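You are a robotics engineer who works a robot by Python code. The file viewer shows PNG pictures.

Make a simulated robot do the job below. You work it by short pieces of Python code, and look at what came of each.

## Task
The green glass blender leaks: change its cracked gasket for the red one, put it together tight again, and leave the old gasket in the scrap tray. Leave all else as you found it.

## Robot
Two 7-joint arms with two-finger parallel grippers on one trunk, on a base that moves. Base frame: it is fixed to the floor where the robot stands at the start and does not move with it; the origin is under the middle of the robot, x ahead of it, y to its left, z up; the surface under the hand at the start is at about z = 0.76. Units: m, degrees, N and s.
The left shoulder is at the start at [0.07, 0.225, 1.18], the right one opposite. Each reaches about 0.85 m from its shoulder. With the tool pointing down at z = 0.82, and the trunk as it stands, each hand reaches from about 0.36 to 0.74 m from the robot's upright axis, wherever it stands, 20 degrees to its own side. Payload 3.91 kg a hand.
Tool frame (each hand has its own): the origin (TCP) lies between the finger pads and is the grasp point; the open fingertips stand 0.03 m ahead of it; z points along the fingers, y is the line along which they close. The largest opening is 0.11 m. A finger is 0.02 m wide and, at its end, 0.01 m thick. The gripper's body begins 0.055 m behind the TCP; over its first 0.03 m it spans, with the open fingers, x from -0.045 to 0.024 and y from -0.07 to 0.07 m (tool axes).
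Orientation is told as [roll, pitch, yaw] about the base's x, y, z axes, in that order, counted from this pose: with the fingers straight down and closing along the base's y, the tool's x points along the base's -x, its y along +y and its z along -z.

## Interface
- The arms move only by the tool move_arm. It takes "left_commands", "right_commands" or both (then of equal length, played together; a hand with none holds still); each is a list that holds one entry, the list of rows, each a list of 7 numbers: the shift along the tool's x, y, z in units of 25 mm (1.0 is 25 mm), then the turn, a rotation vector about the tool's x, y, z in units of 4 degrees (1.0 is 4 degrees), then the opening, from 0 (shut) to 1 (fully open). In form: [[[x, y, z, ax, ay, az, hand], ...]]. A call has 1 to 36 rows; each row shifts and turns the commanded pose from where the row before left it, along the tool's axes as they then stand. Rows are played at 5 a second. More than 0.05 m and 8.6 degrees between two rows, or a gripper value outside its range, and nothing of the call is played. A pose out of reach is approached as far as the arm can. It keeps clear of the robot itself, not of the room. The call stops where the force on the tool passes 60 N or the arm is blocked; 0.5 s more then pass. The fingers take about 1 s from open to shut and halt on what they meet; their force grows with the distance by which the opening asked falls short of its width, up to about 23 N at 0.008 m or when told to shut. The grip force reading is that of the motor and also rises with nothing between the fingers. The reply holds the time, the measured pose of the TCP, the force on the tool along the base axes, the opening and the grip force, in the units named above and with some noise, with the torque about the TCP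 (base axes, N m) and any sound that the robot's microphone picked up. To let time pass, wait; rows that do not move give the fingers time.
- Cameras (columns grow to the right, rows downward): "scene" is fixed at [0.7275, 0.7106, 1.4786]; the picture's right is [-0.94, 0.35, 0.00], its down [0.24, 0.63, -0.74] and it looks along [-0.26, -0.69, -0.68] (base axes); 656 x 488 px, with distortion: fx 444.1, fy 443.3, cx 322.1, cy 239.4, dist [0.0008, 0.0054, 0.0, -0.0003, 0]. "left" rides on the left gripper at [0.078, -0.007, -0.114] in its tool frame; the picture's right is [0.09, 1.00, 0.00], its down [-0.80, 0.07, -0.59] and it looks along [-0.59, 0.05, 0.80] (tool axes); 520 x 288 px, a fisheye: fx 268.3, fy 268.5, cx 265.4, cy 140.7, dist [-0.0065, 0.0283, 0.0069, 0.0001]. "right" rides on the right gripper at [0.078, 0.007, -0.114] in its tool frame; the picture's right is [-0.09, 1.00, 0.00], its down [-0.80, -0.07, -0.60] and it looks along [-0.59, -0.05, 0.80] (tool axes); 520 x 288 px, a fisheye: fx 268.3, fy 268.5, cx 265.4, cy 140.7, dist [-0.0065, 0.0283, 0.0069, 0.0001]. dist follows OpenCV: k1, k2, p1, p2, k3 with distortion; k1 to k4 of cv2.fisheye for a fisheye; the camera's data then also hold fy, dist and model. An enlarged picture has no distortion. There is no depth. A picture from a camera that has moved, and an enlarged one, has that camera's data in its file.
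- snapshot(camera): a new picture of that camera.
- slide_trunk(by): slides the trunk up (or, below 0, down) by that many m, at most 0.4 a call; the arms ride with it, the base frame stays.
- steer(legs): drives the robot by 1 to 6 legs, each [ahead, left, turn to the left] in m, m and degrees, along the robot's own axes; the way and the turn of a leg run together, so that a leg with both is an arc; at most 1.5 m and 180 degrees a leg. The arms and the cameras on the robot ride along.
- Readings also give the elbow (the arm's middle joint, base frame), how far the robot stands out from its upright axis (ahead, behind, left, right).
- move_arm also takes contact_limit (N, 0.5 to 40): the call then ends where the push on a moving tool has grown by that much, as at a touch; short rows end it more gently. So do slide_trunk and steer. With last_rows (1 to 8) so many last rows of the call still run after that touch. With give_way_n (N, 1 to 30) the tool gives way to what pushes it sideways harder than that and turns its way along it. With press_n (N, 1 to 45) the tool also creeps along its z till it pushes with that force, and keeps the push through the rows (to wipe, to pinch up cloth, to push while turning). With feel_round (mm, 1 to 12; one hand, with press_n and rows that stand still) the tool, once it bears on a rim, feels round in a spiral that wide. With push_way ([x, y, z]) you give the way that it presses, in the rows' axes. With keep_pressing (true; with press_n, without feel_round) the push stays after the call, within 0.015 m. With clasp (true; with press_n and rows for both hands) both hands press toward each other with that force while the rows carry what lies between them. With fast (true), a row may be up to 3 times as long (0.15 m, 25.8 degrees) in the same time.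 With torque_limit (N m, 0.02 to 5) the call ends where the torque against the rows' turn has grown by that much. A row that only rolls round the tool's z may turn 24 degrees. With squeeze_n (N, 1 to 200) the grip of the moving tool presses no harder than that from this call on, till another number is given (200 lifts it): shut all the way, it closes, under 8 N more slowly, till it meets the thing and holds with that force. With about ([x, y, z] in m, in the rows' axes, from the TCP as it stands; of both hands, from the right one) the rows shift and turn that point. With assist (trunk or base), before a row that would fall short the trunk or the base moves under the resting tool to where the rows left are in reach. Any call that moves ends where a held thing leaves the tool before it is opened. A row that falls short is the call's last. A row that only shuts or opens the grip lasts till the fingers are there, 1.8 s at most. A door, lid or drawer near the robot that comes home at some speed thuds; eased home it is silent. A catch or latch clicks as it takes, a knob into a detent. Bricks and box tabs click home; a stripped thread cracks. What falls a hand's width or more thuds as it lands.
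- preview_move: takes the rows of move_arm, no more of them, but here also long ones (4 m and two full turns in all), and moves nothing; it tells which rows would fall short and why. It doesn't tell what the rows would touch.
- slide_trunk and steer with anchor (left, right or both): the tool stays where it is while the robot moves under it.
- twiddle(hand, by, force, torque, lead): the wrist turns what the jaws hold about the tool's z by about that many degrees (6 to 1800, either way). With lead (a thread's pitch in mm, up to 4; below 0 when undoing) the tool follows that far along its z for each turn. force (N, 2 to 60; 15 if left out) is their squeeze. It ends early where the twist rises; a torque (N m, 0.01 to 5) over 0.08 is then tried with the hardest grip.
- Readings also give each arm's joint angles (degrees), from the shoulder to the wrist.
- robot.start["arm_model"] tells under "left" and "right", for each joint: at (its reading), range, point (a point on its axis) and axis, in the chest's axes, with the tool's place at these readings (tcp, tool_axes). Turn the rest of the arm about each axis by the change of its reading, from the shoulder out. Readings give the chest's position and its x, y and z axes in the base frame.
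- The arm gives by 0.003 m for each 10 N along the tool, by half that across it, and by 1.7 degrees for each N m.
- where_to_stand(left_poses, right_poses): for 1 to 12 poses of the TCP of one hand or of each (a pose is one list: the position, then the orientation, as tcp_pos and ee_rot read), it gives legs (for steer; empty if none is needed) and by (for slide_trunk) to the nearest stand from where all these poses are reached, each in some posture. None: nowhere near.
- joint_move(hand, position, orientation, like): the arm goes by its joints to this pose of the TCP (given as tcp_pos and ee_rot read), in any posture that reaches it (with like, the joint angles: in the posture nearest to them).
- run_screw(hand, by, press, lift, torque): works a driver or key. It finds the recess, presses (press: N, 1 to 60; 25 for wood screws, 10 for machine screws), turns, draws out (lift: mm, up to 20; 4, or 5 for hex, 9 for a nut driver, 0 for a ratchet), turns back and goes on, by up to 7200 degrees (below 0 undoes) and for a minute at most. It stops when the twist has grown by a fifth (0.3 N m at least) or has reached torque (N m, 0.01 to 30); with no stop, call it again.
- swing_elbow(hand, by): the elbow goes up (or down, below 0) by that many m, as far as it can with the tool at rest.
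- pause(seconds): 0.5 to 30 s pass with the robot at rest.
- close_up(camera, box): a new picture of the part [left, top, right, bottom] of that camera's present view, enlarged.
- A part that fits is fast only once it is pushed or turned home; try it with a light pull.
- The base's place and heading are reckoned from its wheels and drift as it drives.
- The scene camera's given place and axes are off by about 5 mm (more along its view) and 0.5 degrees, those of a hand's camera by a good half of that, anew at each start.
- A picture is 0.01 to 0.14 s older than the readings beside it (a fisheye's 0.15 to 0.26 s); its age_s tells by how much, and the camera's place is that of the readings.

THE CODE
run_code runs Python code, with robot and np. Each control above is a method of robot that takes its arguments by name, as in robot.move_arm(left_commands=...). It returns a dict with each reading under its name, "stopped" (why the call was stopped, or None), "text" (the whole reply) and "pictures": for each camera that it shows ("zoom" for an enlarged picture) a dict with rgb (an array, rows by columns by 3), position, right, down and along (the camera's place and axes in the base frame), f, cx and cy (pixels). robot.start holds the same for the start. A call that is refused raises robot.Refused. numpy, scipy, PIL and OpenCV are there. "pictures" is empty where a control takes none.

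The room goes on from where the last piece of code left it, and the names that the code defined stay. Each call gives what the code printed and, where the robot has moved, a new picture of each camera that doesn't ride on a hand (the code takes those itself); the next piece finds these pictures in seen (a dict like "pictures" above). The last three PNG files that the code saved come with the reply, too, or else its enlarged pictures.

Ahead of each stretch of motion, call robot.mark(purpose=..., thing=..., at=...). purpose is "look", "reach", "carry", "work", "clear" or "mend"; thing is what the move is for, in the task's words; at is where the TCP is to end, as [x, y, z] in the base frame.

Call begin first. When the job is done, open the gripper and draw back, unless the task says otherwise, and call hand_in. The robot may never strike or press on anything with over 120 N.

Request:
begin()

```text
The code runs in /workdir/runs/start0.
time: 0.0
left_tcp_pos: [0.5057, 0.1606, 1.008]
left_ee_rot: [0.0, 0.2, 0.0]
left_wrist_force: [-0.5, 0.1, -0.3]
left_ft_torque: [0.0, -0.02, 0.01]
left_gripper_width: 0.1099
left_grip_force: 0.0
left_joint angles: [116.7, 33.0, -109.6, 94.8, -83.8, 21.5, 149.2]
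left_elbow: [0.3075, 0.3756, 1.2906]
right_tcp_pos: [0.4829, -0.2531, 1.1382]
right_ee_rot: [0.0, 0.1, 0.0]
right_wrist_force: [-0.4, 0.7, 0.3]
right_ft_torque: [0.03, 0.02, 0.02]
right_gripper_width: 0.1101
right_grip_force: 0.0
right_joint angles: [-28.8, 146.2, 42.5, 96.2, -81.3, 46.0, 134.7]
right_elbow: [0.2042, -0.3822, 1.3995]
trunk travel left (down, up): [-0.675, 0.265]
robot x, y, heading: [-0.0005, -0.0004, -0.1]
stands out: [0.558, 0.265, 0.448, 0.462]
chest position: [0.0048, -0.001, 1.1802]
chest axes: [[1.0, 0.0, -0.0042], [0.0, 1.0, 0.0003], [0.0042, -0.0003, 1.0]]
at 0 s; pictures: scene
```

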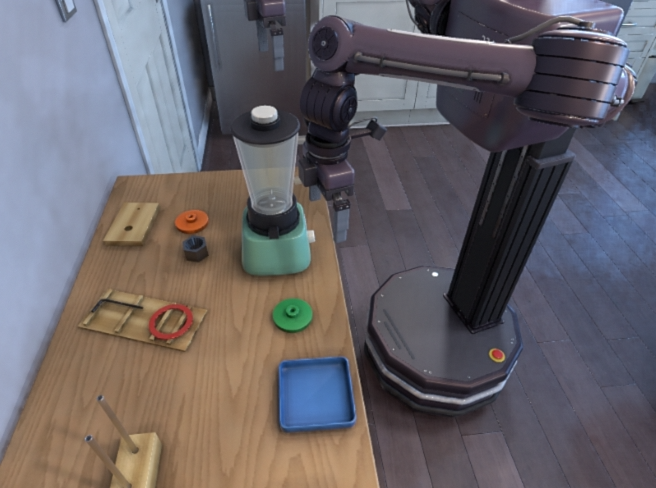

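```python
from PIL import Image
import json
print(robot.start.keys())
print(robot.start['text'])
print(robot.start['arm_model'])
def save(p,name,scale=1):
    im=Image.fromarray(p['rgb'].astype('uint8'))
    if scale!=1: im=im.resize((im.width*scale,im.height*scale),Image.LANCZOS)
    im.save(name)
r=robot.close_up(camera='scene',box=[200,90,360,290]);print(r['text']);save(r['pictures']['zoom'],'a.png')
print({k:v for k,v in r['pictures']['zoom'].items() if k!='rgb'})
r=robot.close_up(camera='scene',box=[70,180,230,360]);save(r['pictures']['zoom'],'b.png')
r=robot.close_up(camera='scene',box=[60,280,380,488]);save(r['pictures']['zoom'],'c.png')
```

```text
dict_keys(['stopped', 'text', 'time', 'left_tcp_pos', 'left_ee_rot', 'left_wrist_force', 'left_ft_torque', 'left_gripper_width', 'left_grip_force', 'left_joint angles', 'left_elbow', 'right_tcp_pos', 'right_ee_rot', 'right_wrist_force', 'right_ft_torque', 'right_gripper_width', 'right_grip_force', 'right_joint angles', 'right_elbow', 'trunk travel left (down, up)', 'robot x, y, heading', 'stands out', 'chest position', 'chest axes', 'pictures', 'arm_model'])
time: 0.0
left_tcp_pos: [0.5057, 0.1606, 1.008]
left_ee_rot: [0.0, 0.2, 0.0]
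left_wrist_force: [-0.5, 0.1, -0.3]
left_ft_torque: [0.0, -0.02, 0.01]
left_gripper_width: 0.1099
left_grip_force: 0.0
left_joint angles: [116.7, 33.0, -109.6, 94.8, -83.8, 21.5, 149.2]
left_elbow: [0.3075, 0.3756, 1.2906]
right_tcp_pos: [0.4829, -0.2531, 1.1382]
right_ee_rot: [0.0, 0.1, 0.0]
right_wrist_force: [-0.4, 0.7, 0.3]
right_ft_torque: [0.03, 0.02, 0.02]
right_gripper_width: 0.1101
right_grip_force: 0.0
right_joint angles: [-28.8, 146.2, 42.5, 96.2, -81.3, 46.0, 134.7]
right_elbow: [0.2042, -0.3822, 1.3995]
trunk travel left (down, up): [-0.675, 0.265]
robot x, y, heading: [-0.0005, -0.0004, -0.1]
stands out: [0.558, 0.265, 0.448, 0.462]
chest position: [0.0048, -0.001, 1.1802]
chest axes: [[1.0, 0.0, -0.0042], [0.0, 1.0, 0.0003], [0.0042, -0.0003, 1.0]]
{'left': {'at': [116.7, 33.02, -109.55, 94.81, -83.75, 21.55, 149.17], 'range': [[-66.0, 170.0], [-23.0, 147.0], [-147.0, 147.0], [2.0, 144.0], [-84.0, 84.0], [-115.0, 115.0], [-172.0, 172.0]], 'point': [[0.065, 0.1553, 0.0004], [0.065, 0.2253, 0.0004], [0.1323, 0.2744, 0.0346], [0.3014, 0.373, 0.113], [0.4725, 0.1451, 0.0928], [0.4967, 0.1592, 0.0233], [0.4971, 0.1592, -0.0317]], 'axis': [[0.0, -1.0, 0.0003], [-0.4532, 0.0002, 0.8914], [-0.7474, -0.5451, -0.3798], [0.2644, 0.2804, -0.9227], [-0.7959, -0.4769, -0.373], [-0.5126, 0.8586, -0.0039], [-0.0073, 0.0002, 1.0]], 'slides': [False, False, False, False, False, False, False], 'tcp': [0.4981, 0.1592, -0.1667], 'tool_axes': [[-1.0, -0.0001, -0.0073], [-0.0001, 1.0, -0.0002], [0.0073, -0.0002, -1.0]]}, 'right': {'at': [-28.76, 146.16, 42.51, 96.16, -81.29, 46.0, 134.72], 'range': [[-66.0, 170.0], [-23.0, 147.0], [-147.0, 147.0], [2.0, 144.0], [-84.0, 84.0], [-115.0, 115.0], [-172.0, 172.0]], 'point': [[0.065, -0.1547, 0.0005], [0.065, -0.2247, 0.0005], [0.1007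, -0.2748, 0.0662], [0.2005, -0.3805, 0.2191], [0.4325, -0.2143, 0.2051], [0.4708, -0.2527, 0.1534], [0.4712, -0.2527, 0.0984]], 'axis': [[0.0, -1.0, 0.0003], [-0.8787, 0.0001, 0.4775], [0.3966, -0.5567, 0.7299], [-0.3977, 0.6125, 0.6832], [0.483, -0.4933, 0.7234], [0.7108, 0.7033, 0.0049], [0.0076, -0.0007, -1.0]], 'slides': [False, False, False, False, False, False, False], 'tcp': [0.4723, -0.2528, -0.0366], 'tool_axes': [[-1.0, 0.0004, -0.0076], [0.0005, 1.0, -0.0007], [0.0076, -0.0007, -1.0]]}}
2.44 times; it has an f, cx and cy of its own
{'position': array([0.7275, 0.7106, 1.4786]), 'right': array([-0.937 ,  0.3494,  0.    ]), 'down': array([ 0.236 ,  0.6329, -0.7373]), 'along': array([-0.2577, -0.6909, -0.6755]), 'f': 1083.7, 'cx': 430.5, 'cy': 365.0, 'age_s': 0.112}
at 0 s; pictures: a.png, b.png, c.png
```

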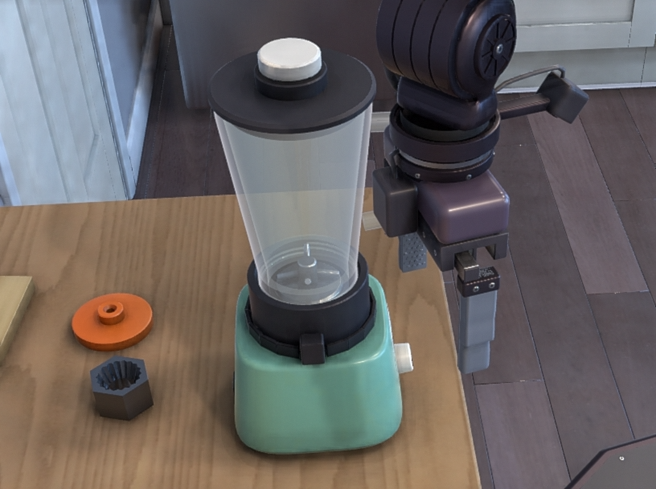

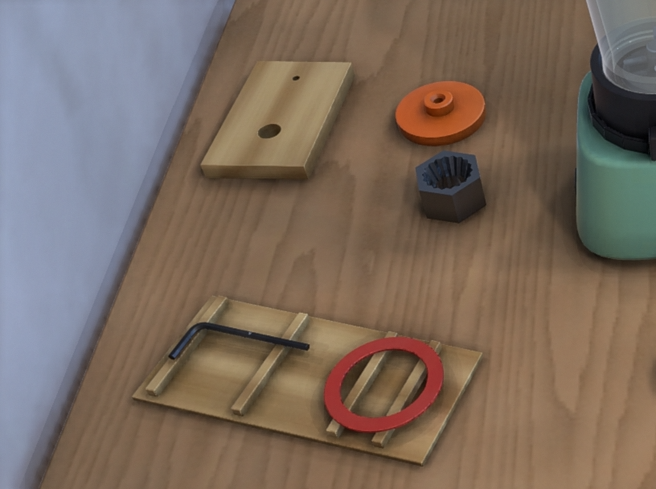

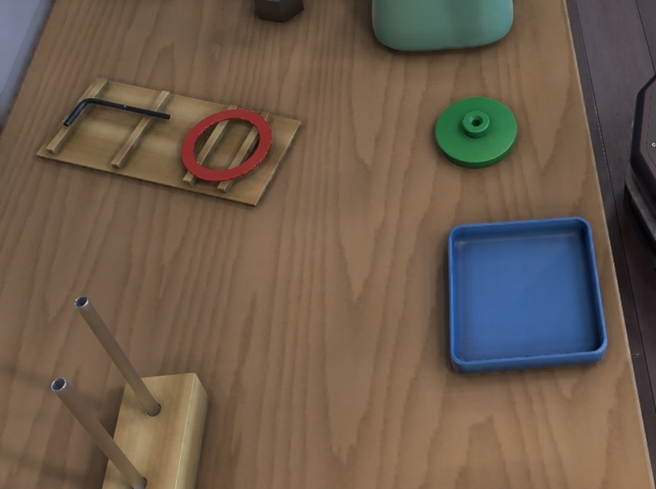

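```python
r=robot.close_up(camera='scene',box=[230,175,330,250]);save(r['pictures']['zoom'],'a.png'); zc1=r['pictures']['zoom']
r=robot.snapshot(camera='left');print(r['pictures'].keys());save(r['pictures']['left'],'b.png',2); L0=r['pictures']['left']
print({k:v for k,v in L0.items() if k!='rgb'})
r=robot.snapshot(camera='right');save(r['pictures']['right'],'c.png',2); R0=r['pictures']['right']
print({k:v for k,v in R0.items() if k!='rgb'})
S0=robot.start['pictures']['scene']
print({k:v for k,v in S0.items() if k!='rgb'})
```

```text
dict_keys(['left'])
{'position': array([0.4295, 0.1519, 1.1226]), 'right': array([-0.0892,  0.996 ,  0.0012]), 'down': array([0.8015, 0.0711, 0.5938]), 'along': array([ 0.5914,  0.0539, -0.8046]), 'f': 268.3, 'cx': 265.4, 'cy': 140.7, 'fy': 268.5, 'dist': array([-0.0065,  0.0283,  0.0069,  0.0001]), 'model': 'fisheye', 'age_s': 0.219}
{'position': array([ 0.4044, -0.247 ,  1.251 ]), 'right': array([ 0.0889,  0.9961, -0.002 ]), 'down': array([ 0.8013, -0.0703,  0.5942]), 'along': array([ 0.5916, -0.0544, -0.8043]), 'f': 268.3, 'cx': 265.4, 'cy': 140.7, 'fy': 268.5, 'dist': array([-0.0065,  0.0283,  0.0069,  0.0001]), 'model': 'fisheye', 'age_s': 0.214}
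{'position': array([0.7275, 0.7106, 1.4786]), 'right': array([-0.937 ,  0.3494,  0.    ]), 'down': array([ 0.236 ,  0.6329, -0.7373]), 'along': array([-0.2577, -0.6909, -0.6755]), 'f': 444.1, 'cx': 322.1, 'cy': 239.4, 'fy': 443.3, 'dist': array([ 0.0008,  0.0054,  0.    , -0.0003,  0.    ]), 'model': 'radial', 'age_s': 0.112}
at 0 s; pictures: a.png, b.png, c.png
```

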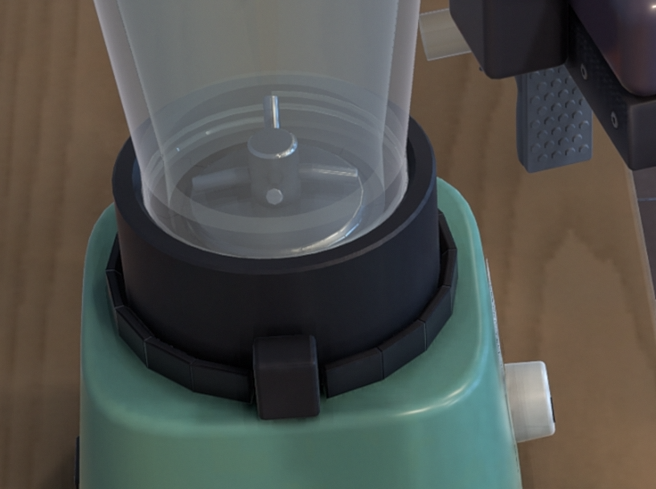

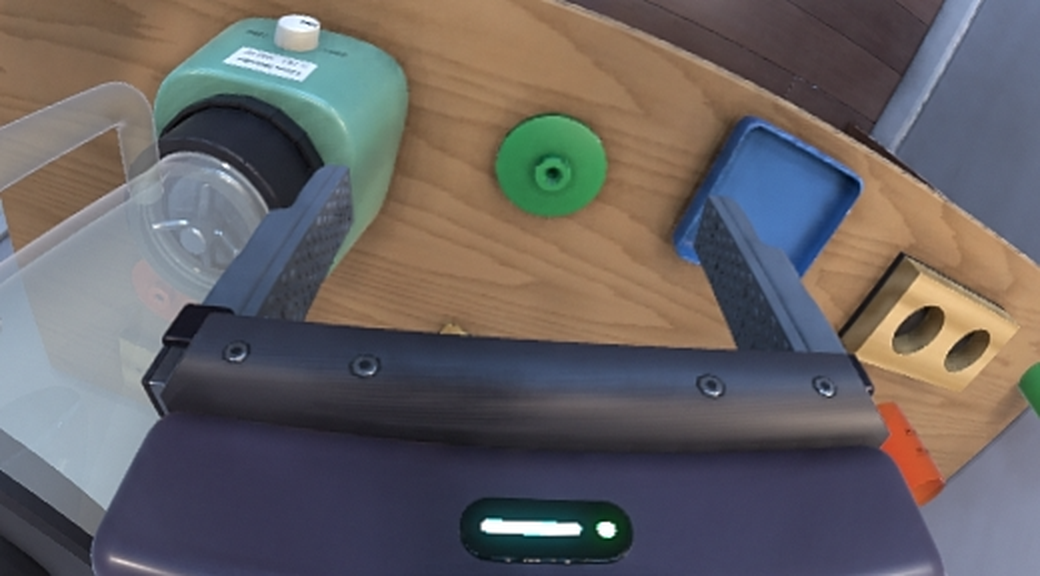

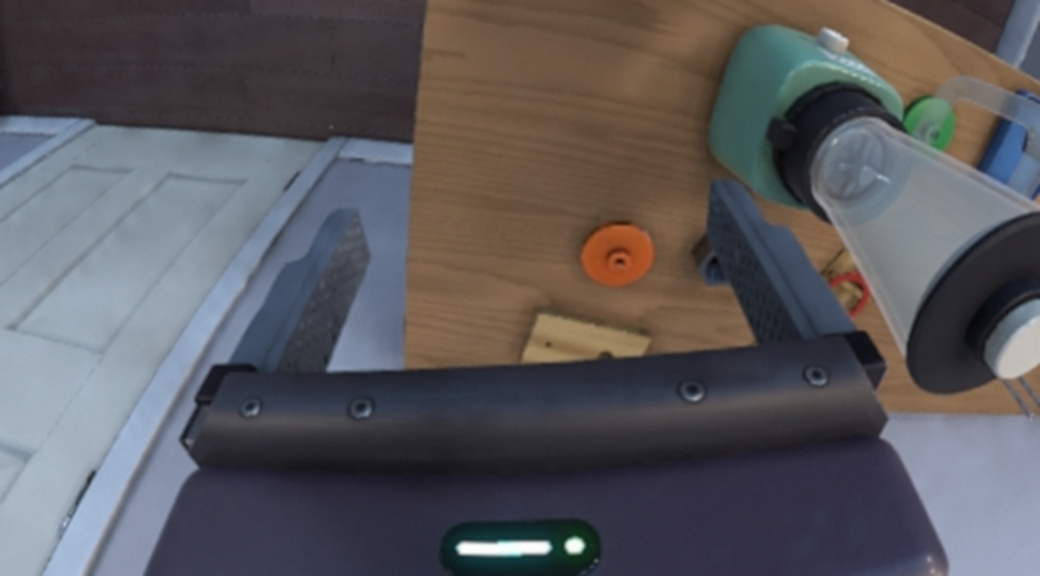

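```python
r=robot.close_up(camera='left',box=[90,0,200,60]);p=r['pictures']['zoom'];Image.fromarray(p['rgb'][::-1,::-1]).save('a.png');print(r['text'])
r=robot.close_up(camera='left',box=[40,30,180,170]);save(r['pictures']['zoom'],'b.png',2);zl=r['pictures']['zoom']
r=robot.close_up(camera='right',box=[350,0,500,130]);save(r['pictures']['zoom'],'c.png',2);zr=r['pictures']['zoom']
print({k:v for k,v in zr.items() if k!='rgb'},zr['rgb'].shape)
```

```text
3.26 times; it has an f, cx and cy of its own
{'position': array([ 0.4044, -0.247 ,  1.251 ]), 'right': array([ 0.0889,  0.9961, -0.002 ]), 'down': array([ 0.8013, -0.0703,  0.5942]), 'along': array([ 0.5916, -0.0544, -0.8043]), 'f': 527.2, 'cx': -172.3, 'cy': 478.0, 'age_s': 0.214} (520, 520, 3)
at 0 s; pictures: a.png, b.png, c.png
```

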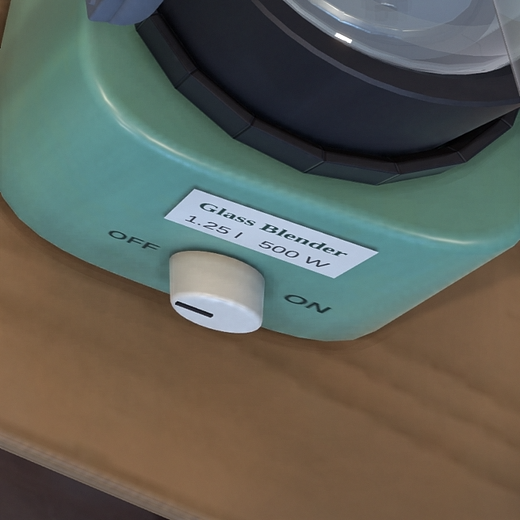

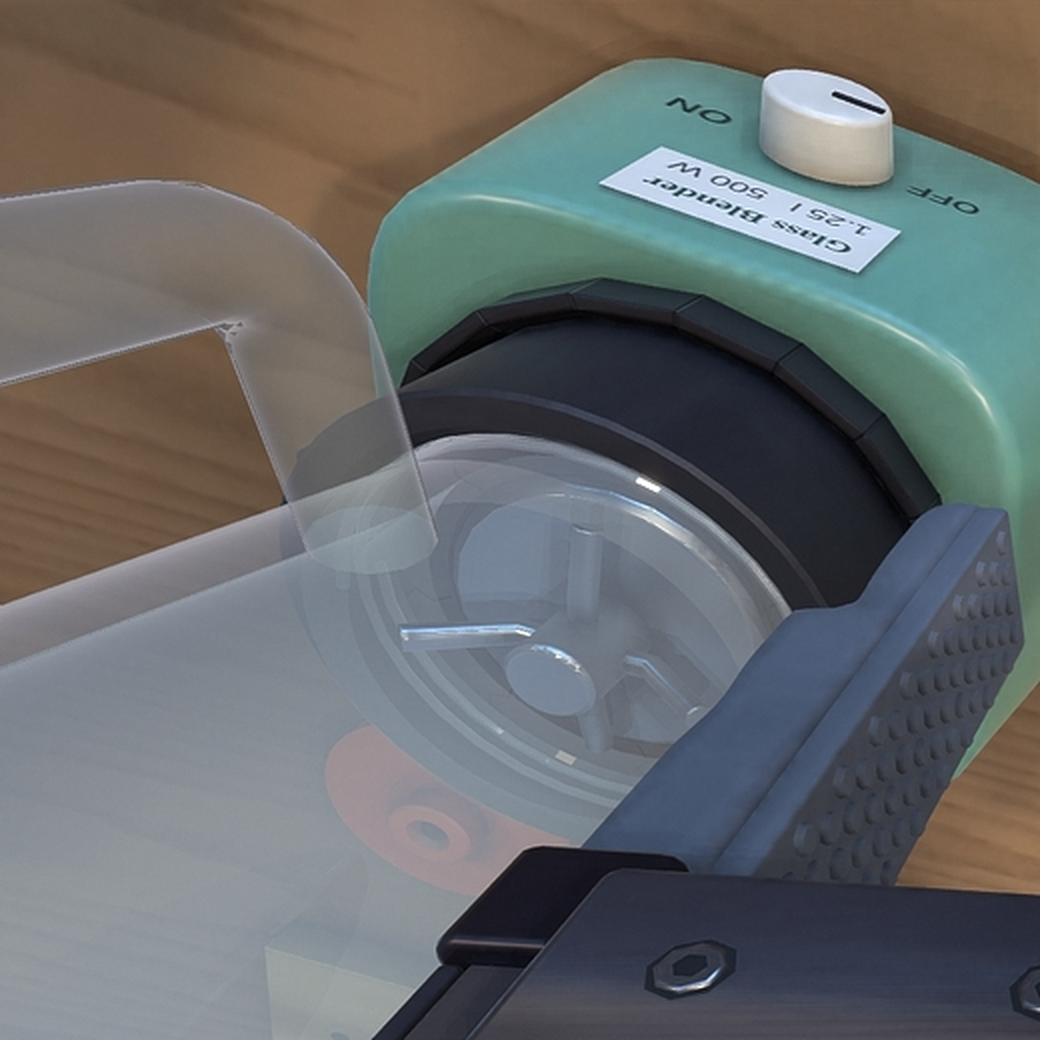

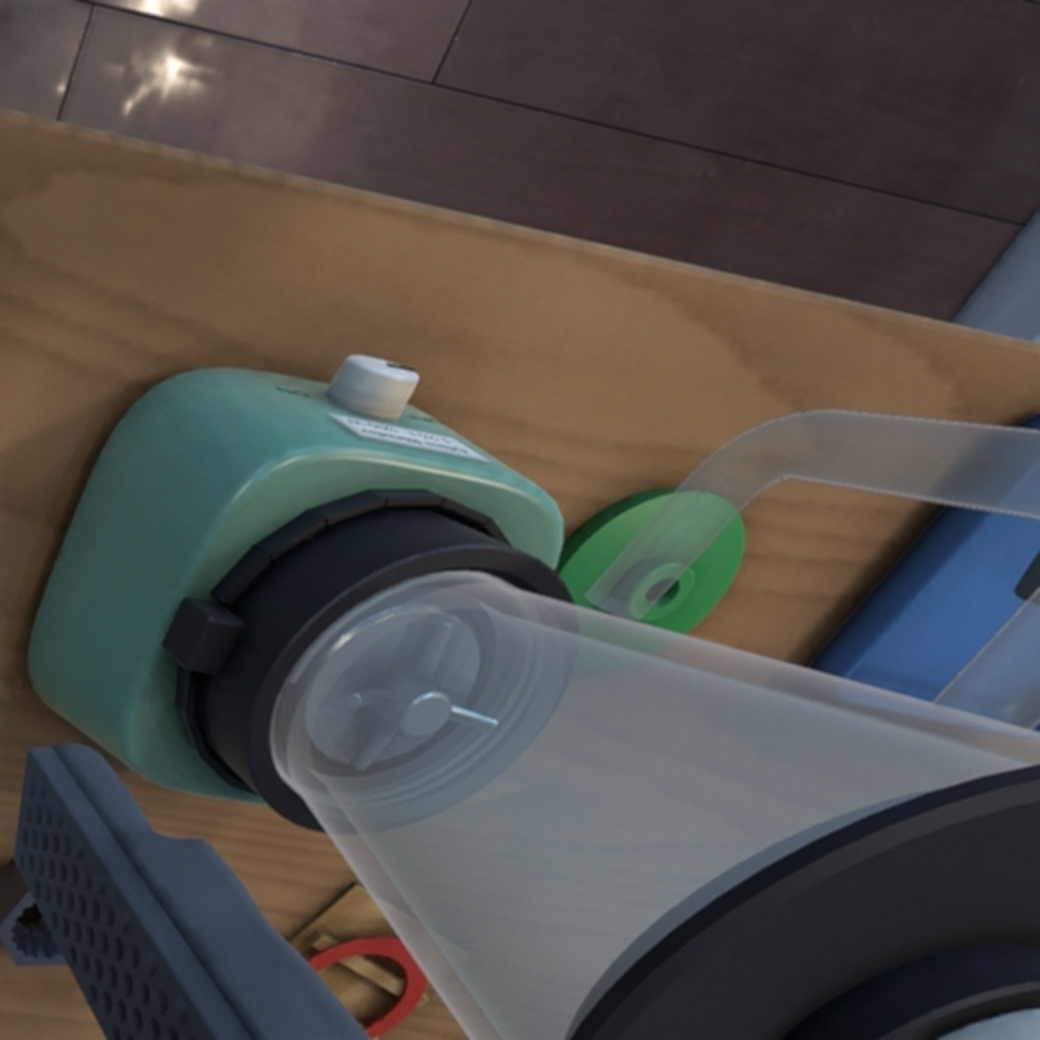

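```python
import cv2
from scipy.spatial.transform import Rotation as Rot
from scipy.optimize import least_squares
from PIL import ImageDraw
np.set_printoptions(precision=4,suppress=True)
def camR(p): return np.array([p['right'],p['down'],p['along']],float)
def ray(p,u,v):
    fx=p['f'];fy=p.get('fy',fx)
    x=(u-p['cx'])/fx;y=(v-p['cy'])/fy
    m=p.get('model')
    if m=='fisheye':
        td=np.hypot(x,y);k=p['dist'];t=td
        for i in range(20): t=td/(1+k[0]*t**2+k[1]*t**4+k[2]*t**6+k[3]*t**8)
        d=np.array([x/td*np.sin(t),y/td*np.sin(t),np.cos(t)]) if td>1e-9 else np.array([0,0,1.])
    elif m=='radial':
        q=cv2.undistortPoints(np.array([[[x,y]]],float),np.eye(3),np.array(p['dist'],float))[0,0]
        d=np.array([q[0],q[1],1.])
    else: d=np.array([x,y,1.])
    d=camR(p).T@d
    return np.array(p['position'],float),d/np.linalg.norm(d)
def proj(p,P):
    P=np.atleast_2d(np.array(P,float))
    c=(P-p['position'])@camR(p).T
    fx=p['f'];fy=p.get('fy',fx);m=p.get('model')
    if m=='fisheye':
        rr=np.hypot(c[:,0],c[:,1]);t=np.arctan2(rr,c[:,2]);k=p['dist']
        td=t*(1+k[0]*t**2+k[1]*t**4+k[2]*t**6+k[3]*t**8)
        x=c[:,0]/rr*td;y=c[:,1]/rr*td
    else:
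        x=c[:,0]/c[:,2];y=c[:,1]/c[:,2]
        if m=='radial':
            k=p['dist'];r2=x*x+y*y;s=1+k[0]*r2+k[1]*r2*r2
            x,y=x*s+2*k[2]*x*y+k[3]*(r2+2*x*x),y*s+k[2]*(r2+2*y*y)+2*k[3]*x*y
    return np.c_[x*fx+p['cx'],y*fy+p['cy']]
def onz(p,u,v,z):
    o,d=ray(p,u,v);return o+d*(z-o[2])/d[2]
def tri(*obs):
    A=np.zeros((3,3));b=np.zeros(3);rs=[]
    for p,u,v in obs:
        o,d=ray(p,u,v);M=np.eye(3)-np.outer(d,d);A+=M;b+=M@o;rs.append((o,M))
    X=np.linalg.solve(A,b)
    return X,[round(float(np.linalg.norm(M@(X-o))),4) for o,M in rs]
def cu(cam,box,name=None,scale=1):
    p=robot.close_up(camera=cam,box=box)['pictures']['zoom']
    if name: save(p,name,scale)
    return p
# hub top
print('hub',tri((zc1,272,143),(zl,550/2,680/2),(zr,425/2,713/2)))
print('green',tri((S0,292.5,310),(L0,552/2,173/2),(R0,932/2,131/2)))
print('orange',tri((S0,191.5,216),(R0,619/2,261/2)))
print('cap',tri((S0,264,112),(R0,1030/2,338/2)))
for n,u,v in [('tray',282,361),('tray',347,357),('tray',356,423),('tray',280,431),('gasket',171,321),('table',118,176),('table',325,170),('table',380,487),('table',0,460),('rack',110,289),('rack',209,309),('rack',187,351),('rack',79,326),('nut',195,255),('block',104,243),('block',142,245),('block',159,204),('block',125,203),('pegs',160,435)]:
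    print(n,onz(S0,u,v,0.76))
```

```text
hub (array([ 0.568 , -0.0087,  0.9246]), [0.0036, 0.0034, 0.0003])
green (array([0.5866, 0.1768, 0.7826]), [0.0046, 0.0045, 0.0024])
orange (array([ 0.7307, -0.1843,  0.7872]), [0.0032, 0.0032])
cap (array([ 0.5658, -0.0104,  1.1132]), [0.0026, 0.0026])
tray [0.6387 0.2612 0.76  ]
tray [0.5232 0.2953 0.76  ]
tray [0.5579 0.4159 0.76  ]
tray [0.6791 0.3849 0.76  ]
gasket [0.8199 0.0964 0.76  ]
table [ 0.9025 -0.4764  0.76  ]
table [ 0.3416 -0.3     0.76  ]
table [0.5635 0.5175 0.76  ]
table [1.0974 0.276  0.76  ]
rack [ 0.9321 -0.0354  0.76  ]
rack [0.7437 0.0926 0.76  ]
rack [0.7997 0.1782 0.76  ]
rack [0.9911 0.0455 0.76  ]
nut [ 0.7466 -0.0768  0.76  ]
block [ 0.9426 -0.1933  0.76  ]
block [ 0.8587 -0.1546  0.76  ]
block [ 0.806  -0.3029  0.76  ]
block [ 0.8893 -0.3384  0.76  ]
pegs [0.8624 0.3232 0.76  ]
at 0 s; pictures: none, as the robot has not moved
```

```python
zs2=cu('scene',[220,95,320,170],'a.png')
zr2=cu('right',[420,20,520,200],'b.png',2)
zl2=cu('left',[0,20,130,288],'c.png',2)
```

```text
at 0 s; pictures: a.png, b.png, c.png
```

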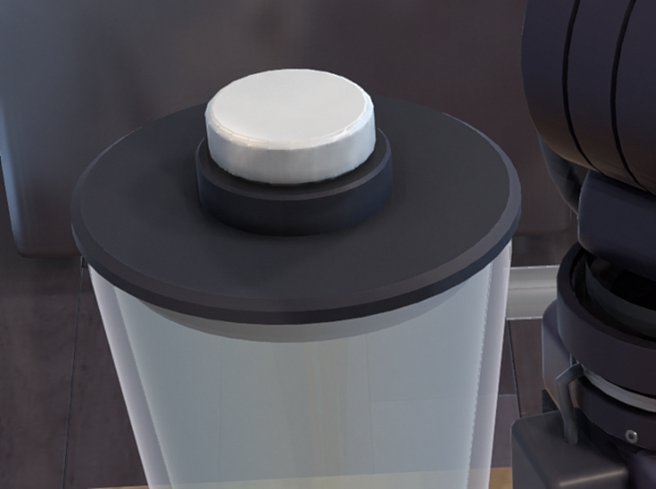

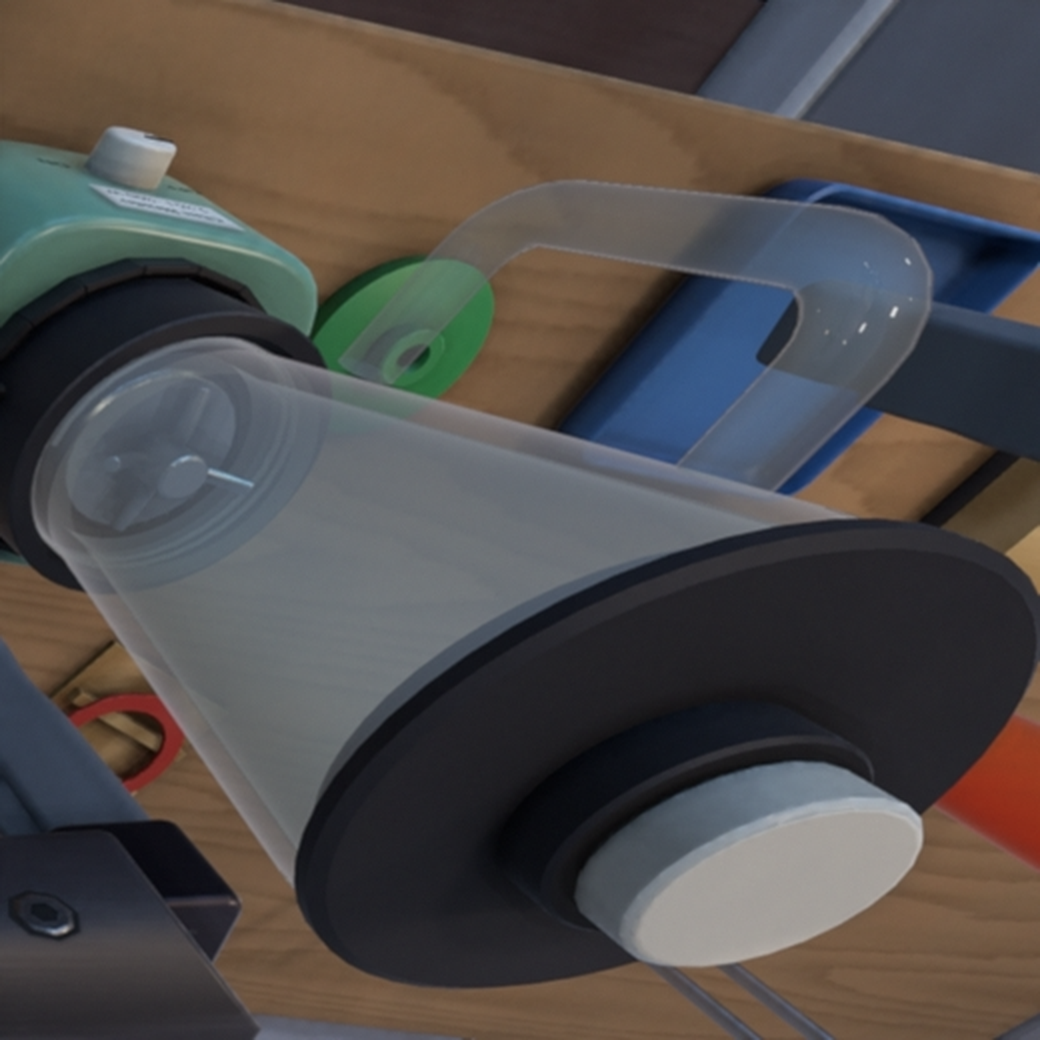

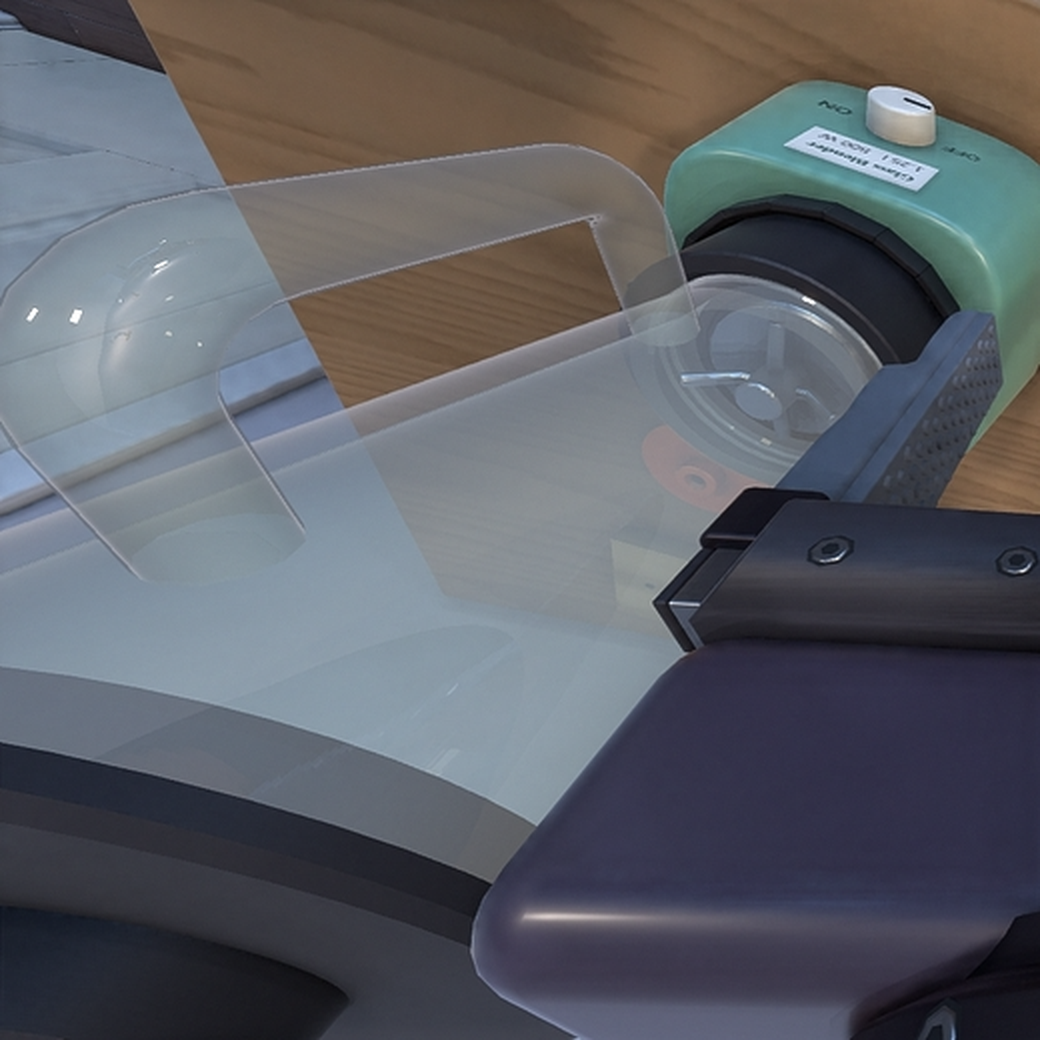

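```python
zg=cu('scene',[130,290,212,352],'a.png')
zgr=cu('scene',[255,285,337,347])
zor=cu('scene',[155,195,237,270])
zlg=cu('left',[235,45,315,125])
zro=cu('right',[275,90,375,190])
def montage(ps,name):
    W=sum(p['rgb'].shape[1] for p in ps);H=max(p['rgb'].shape[0] for p in ps)
    im=Image.new('RGB',(W,H));x=0
    for p in ps:
        im.paste(Image.fromarray(p['rgb'].astype('uint8')),(x,0));x+=p['rgb'].shape[1]
    im.save(name)
montage([zgr,zlg],'b.png');montage([zor,zro],'c.png')
```

```text
at 0 s; pictures: a.png, b.png, c.png
```

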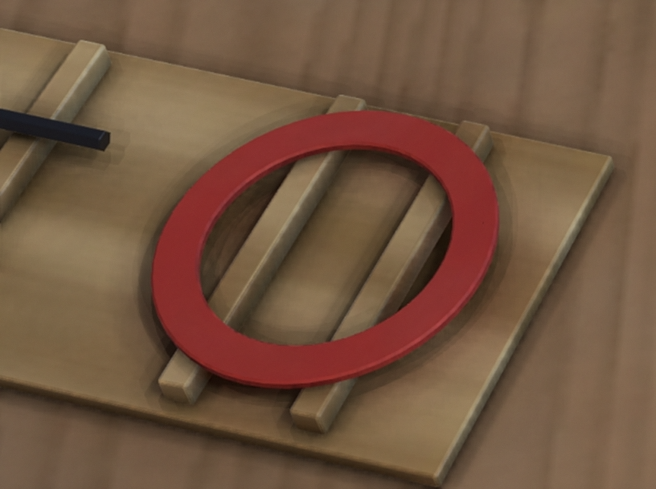

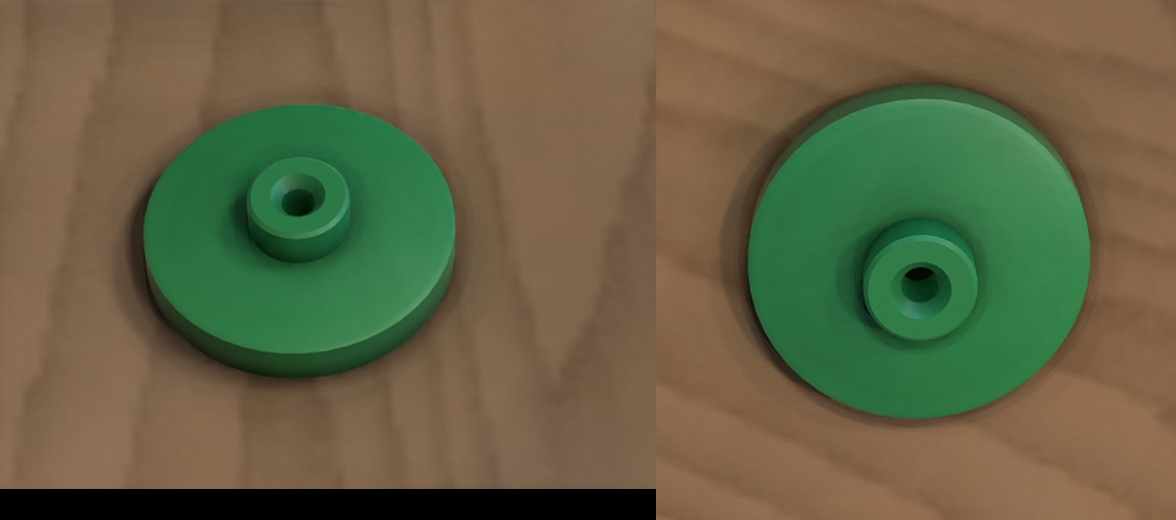

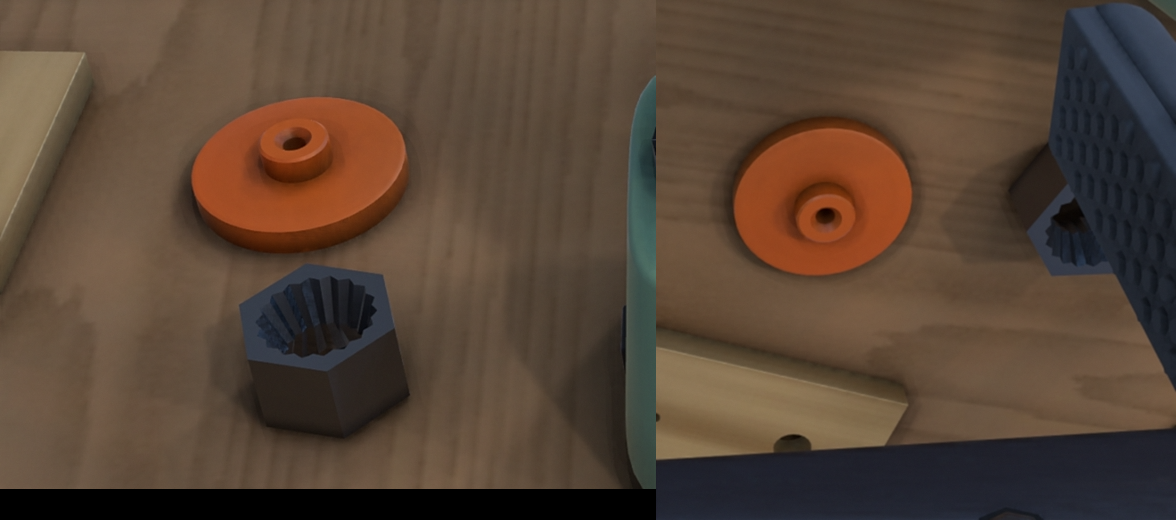

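```python
R0m=np.array([[-1,0,0],[0,1,0],[0,0,-1]],float).T
def Rof(rpy): return Rot.from_euler('xyz',rpy,degrees=True).as_matrix()@R0m
def rpyof(R): return Rot.from_matrix(R@R0m.T).as_euler('xyz',degrees=True)
def draw(p,lines,name=None,scale=1,col=(255,255,0)):
    im=Image.fromarray(p['rgb'].astype('uint8'))
    if scale!=1: im=im.resize((im.width*scale,im.height*scale),Image.LANCZOS)
    d=ImageDraw.Draw(im)
    for L in lines:
        q=(proj(p,L)+0.5)*scale-0.5
        if len(q)==1: d.ellipse([q[0,0]-2,q[0,1]-2,q[0,0]+2,q[0,1]+2],outline=col)
        else: d.line([tuple(x) for x in q],fill=col,width=1)
    if name: im.save(name)
    return im
def tips(pos,rpy,w):
    R=Rof(rpy);out=[]
    for s in(-1,1):
        a=np.array([[-.01,s*w/2,.03],[.01,s*w/2,.03],[.01,s*(w/2+.01),.03],[-.01,s*(w/2+.01),.03],[-.01,s*w/2,.03]])
        out.append(np.array(pos)+a@R.T)
    return out
st=robot.start
zfl=cu('scene',[290,170,390,250]);draw(zfl,tips(st['left_tcp_pos'],st['left_ee_rot'],.11),'a.png',2)
zfr=cu('scene',[230,0,330,80]);draw(zfr,tips(st['right_tcp_pos'],st['right_ee_rot'],.11),'b.png',2)
i1=draw(L0,tips(st['left_tcp_pos'],st['left_ee_rot'],.11),None,2);i2=draw(R0,tips(st['right_tcp_pos'],st['right_ee_rot'],.11),None,2)
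im=Image.new('RGB',(1040,1152));im.paste(i1,(0,0));im.paste(i2,(0,576));im.save('c.png')
```

```text
at 0 s; pictures: a.png, b.png, c.png
```

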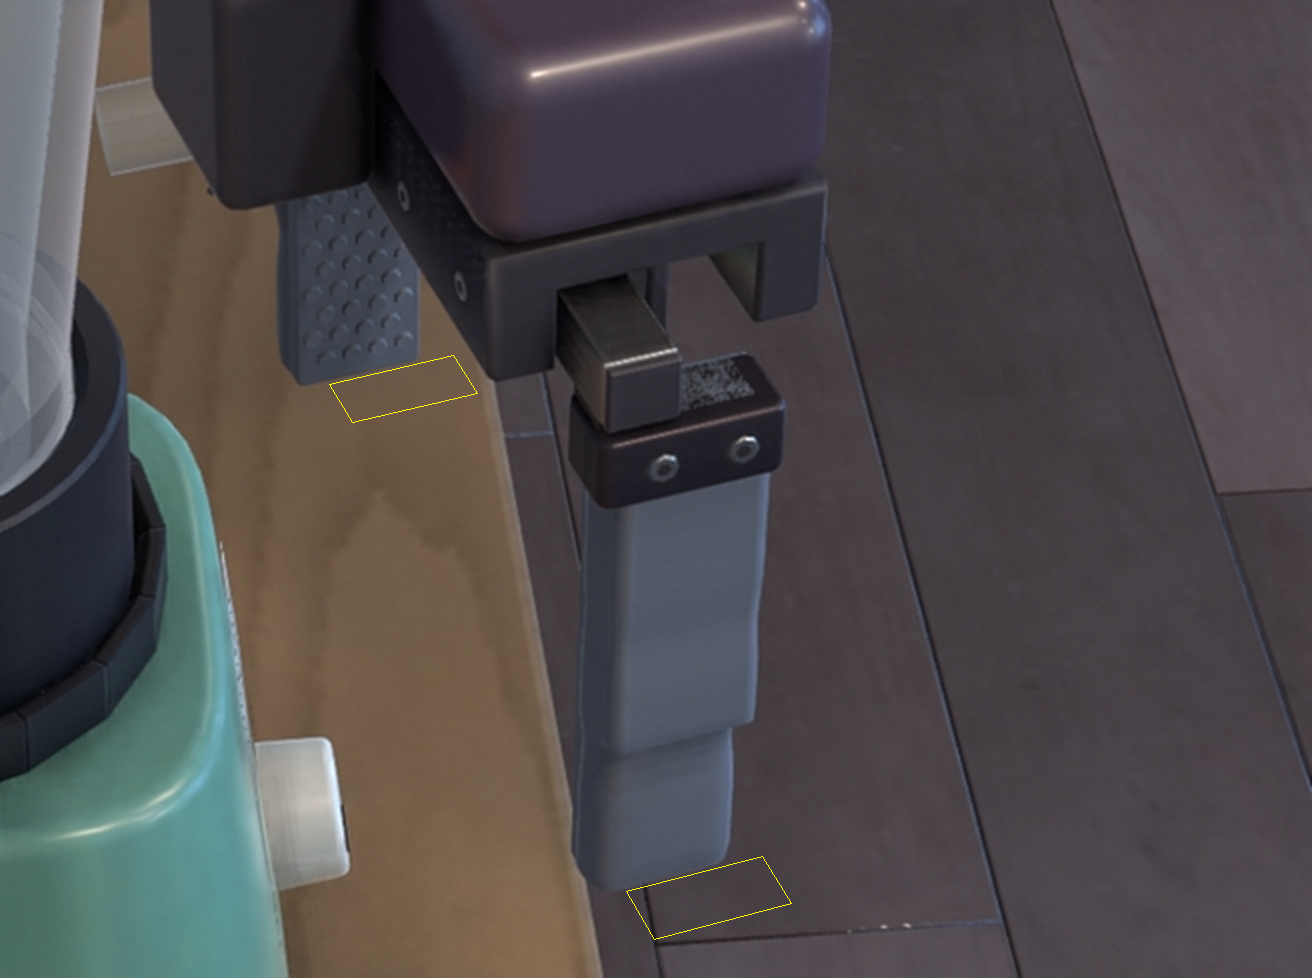

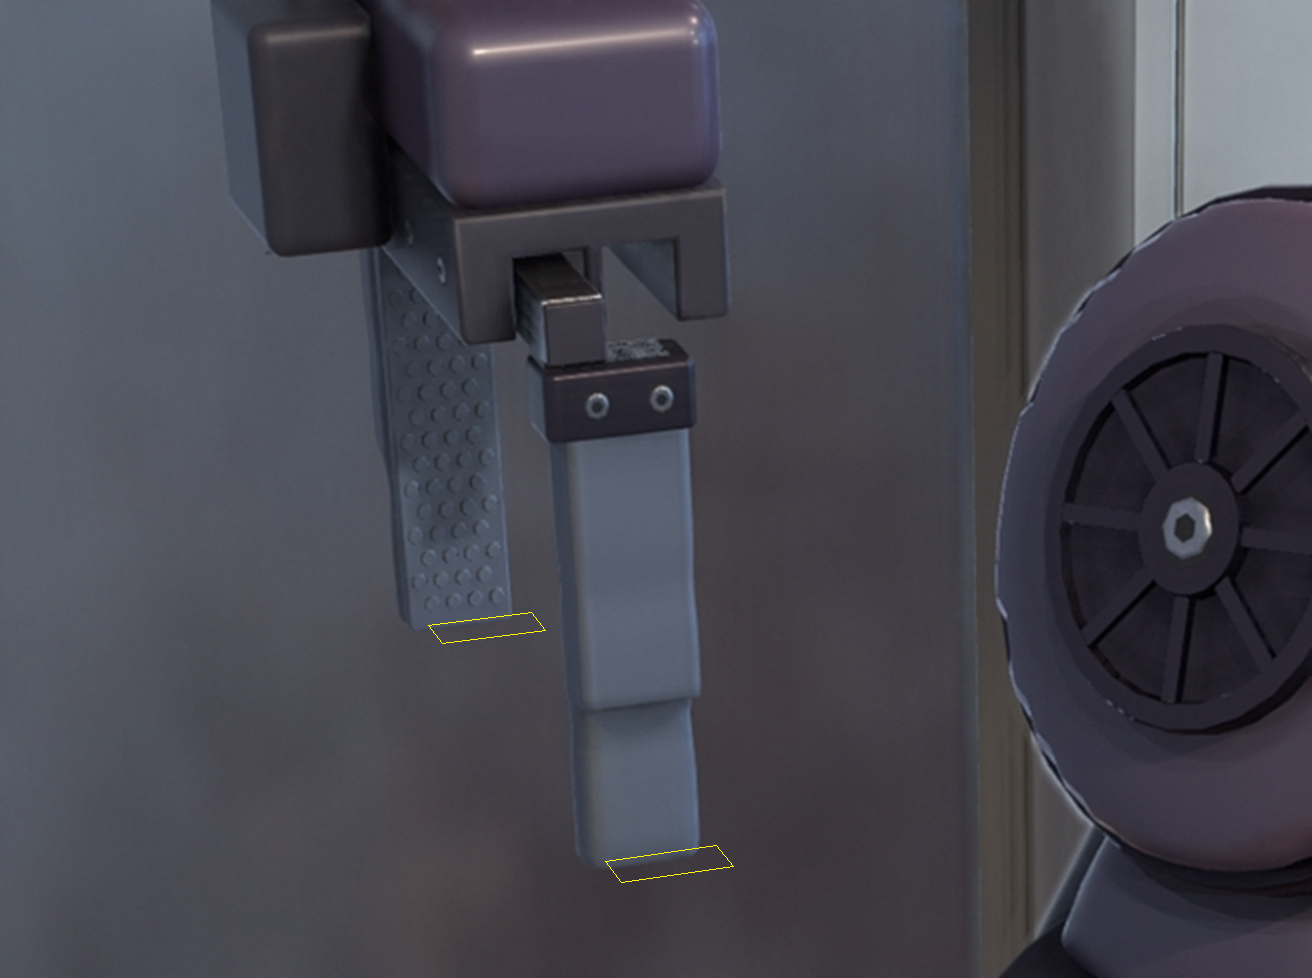

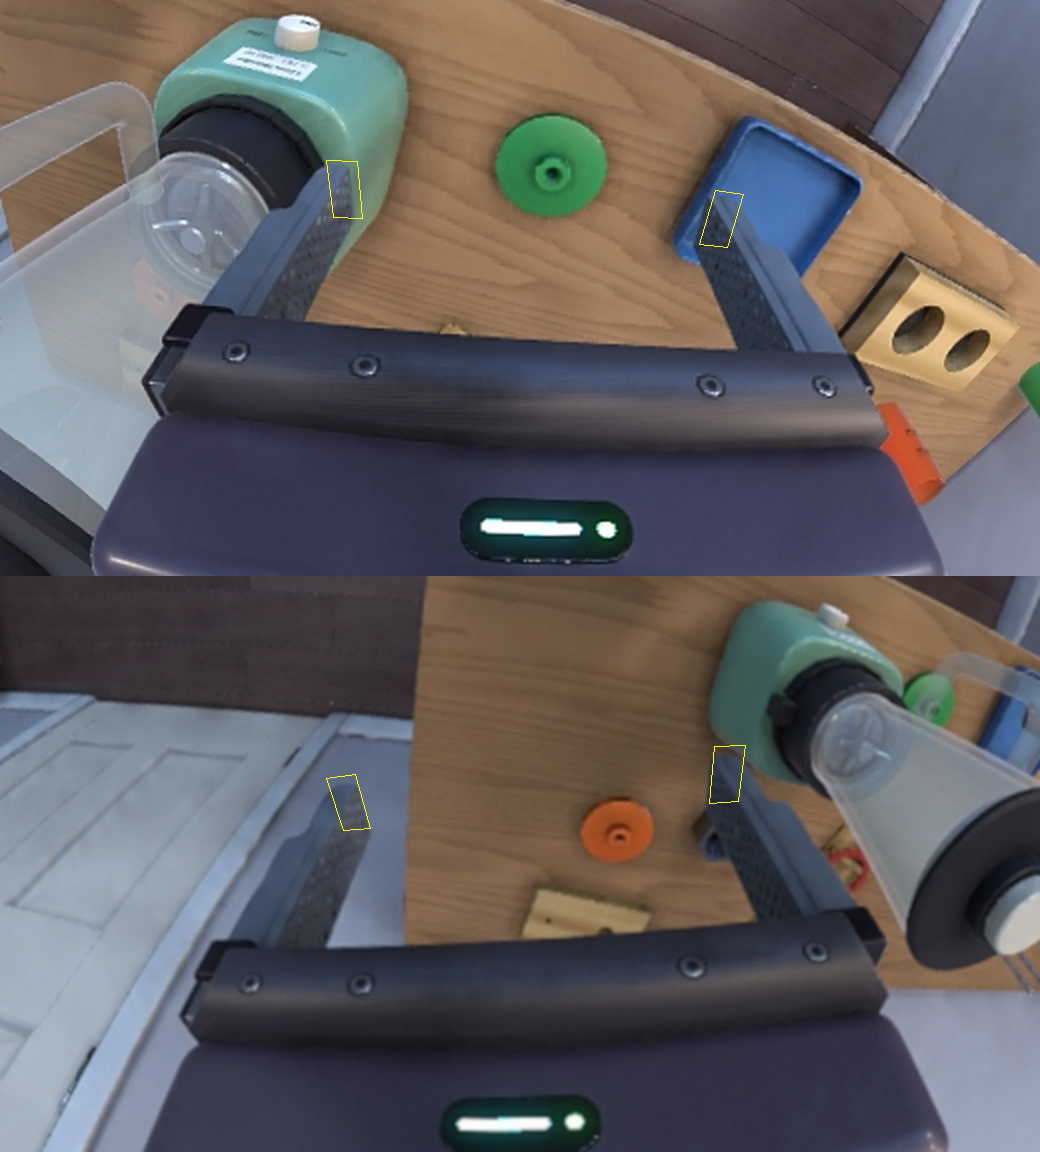

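```python
f1=cu('left',[140,65,200,125]);f2=cu('left',[330,80,390,140]);f3=cu('right',[145,85,205,145]);f4=cu('right',[335,75,395,135])
def mont_im(ims,name):
    W=sum(i.width for i in ims);H=max(i.height for i in ims);im=Image.new('RGB',(W,H));x=0
    for i in ims: im.paste(i,(x,0));x+=i.width
    im.save(name)
tl=tips(st['left_tcp_pos'],st['left_ee_rot'],.11);tr=tips(st['right_tcp_pos'],st['right_ee_rot'],.11)
mont_im([draw(f1,tl),draw(f2,tl)],'a.png');mont_im([draw(f3,tr),draw(f4,tr)],'b.png')
ztr=cu('scene',[265,345,370,440]);ztl=cu('left',[330,45,440,150])
montage([ztr,ztl],'c.png')
```

```text
at 0 s; pictures: a.png, b.png, c.png
```

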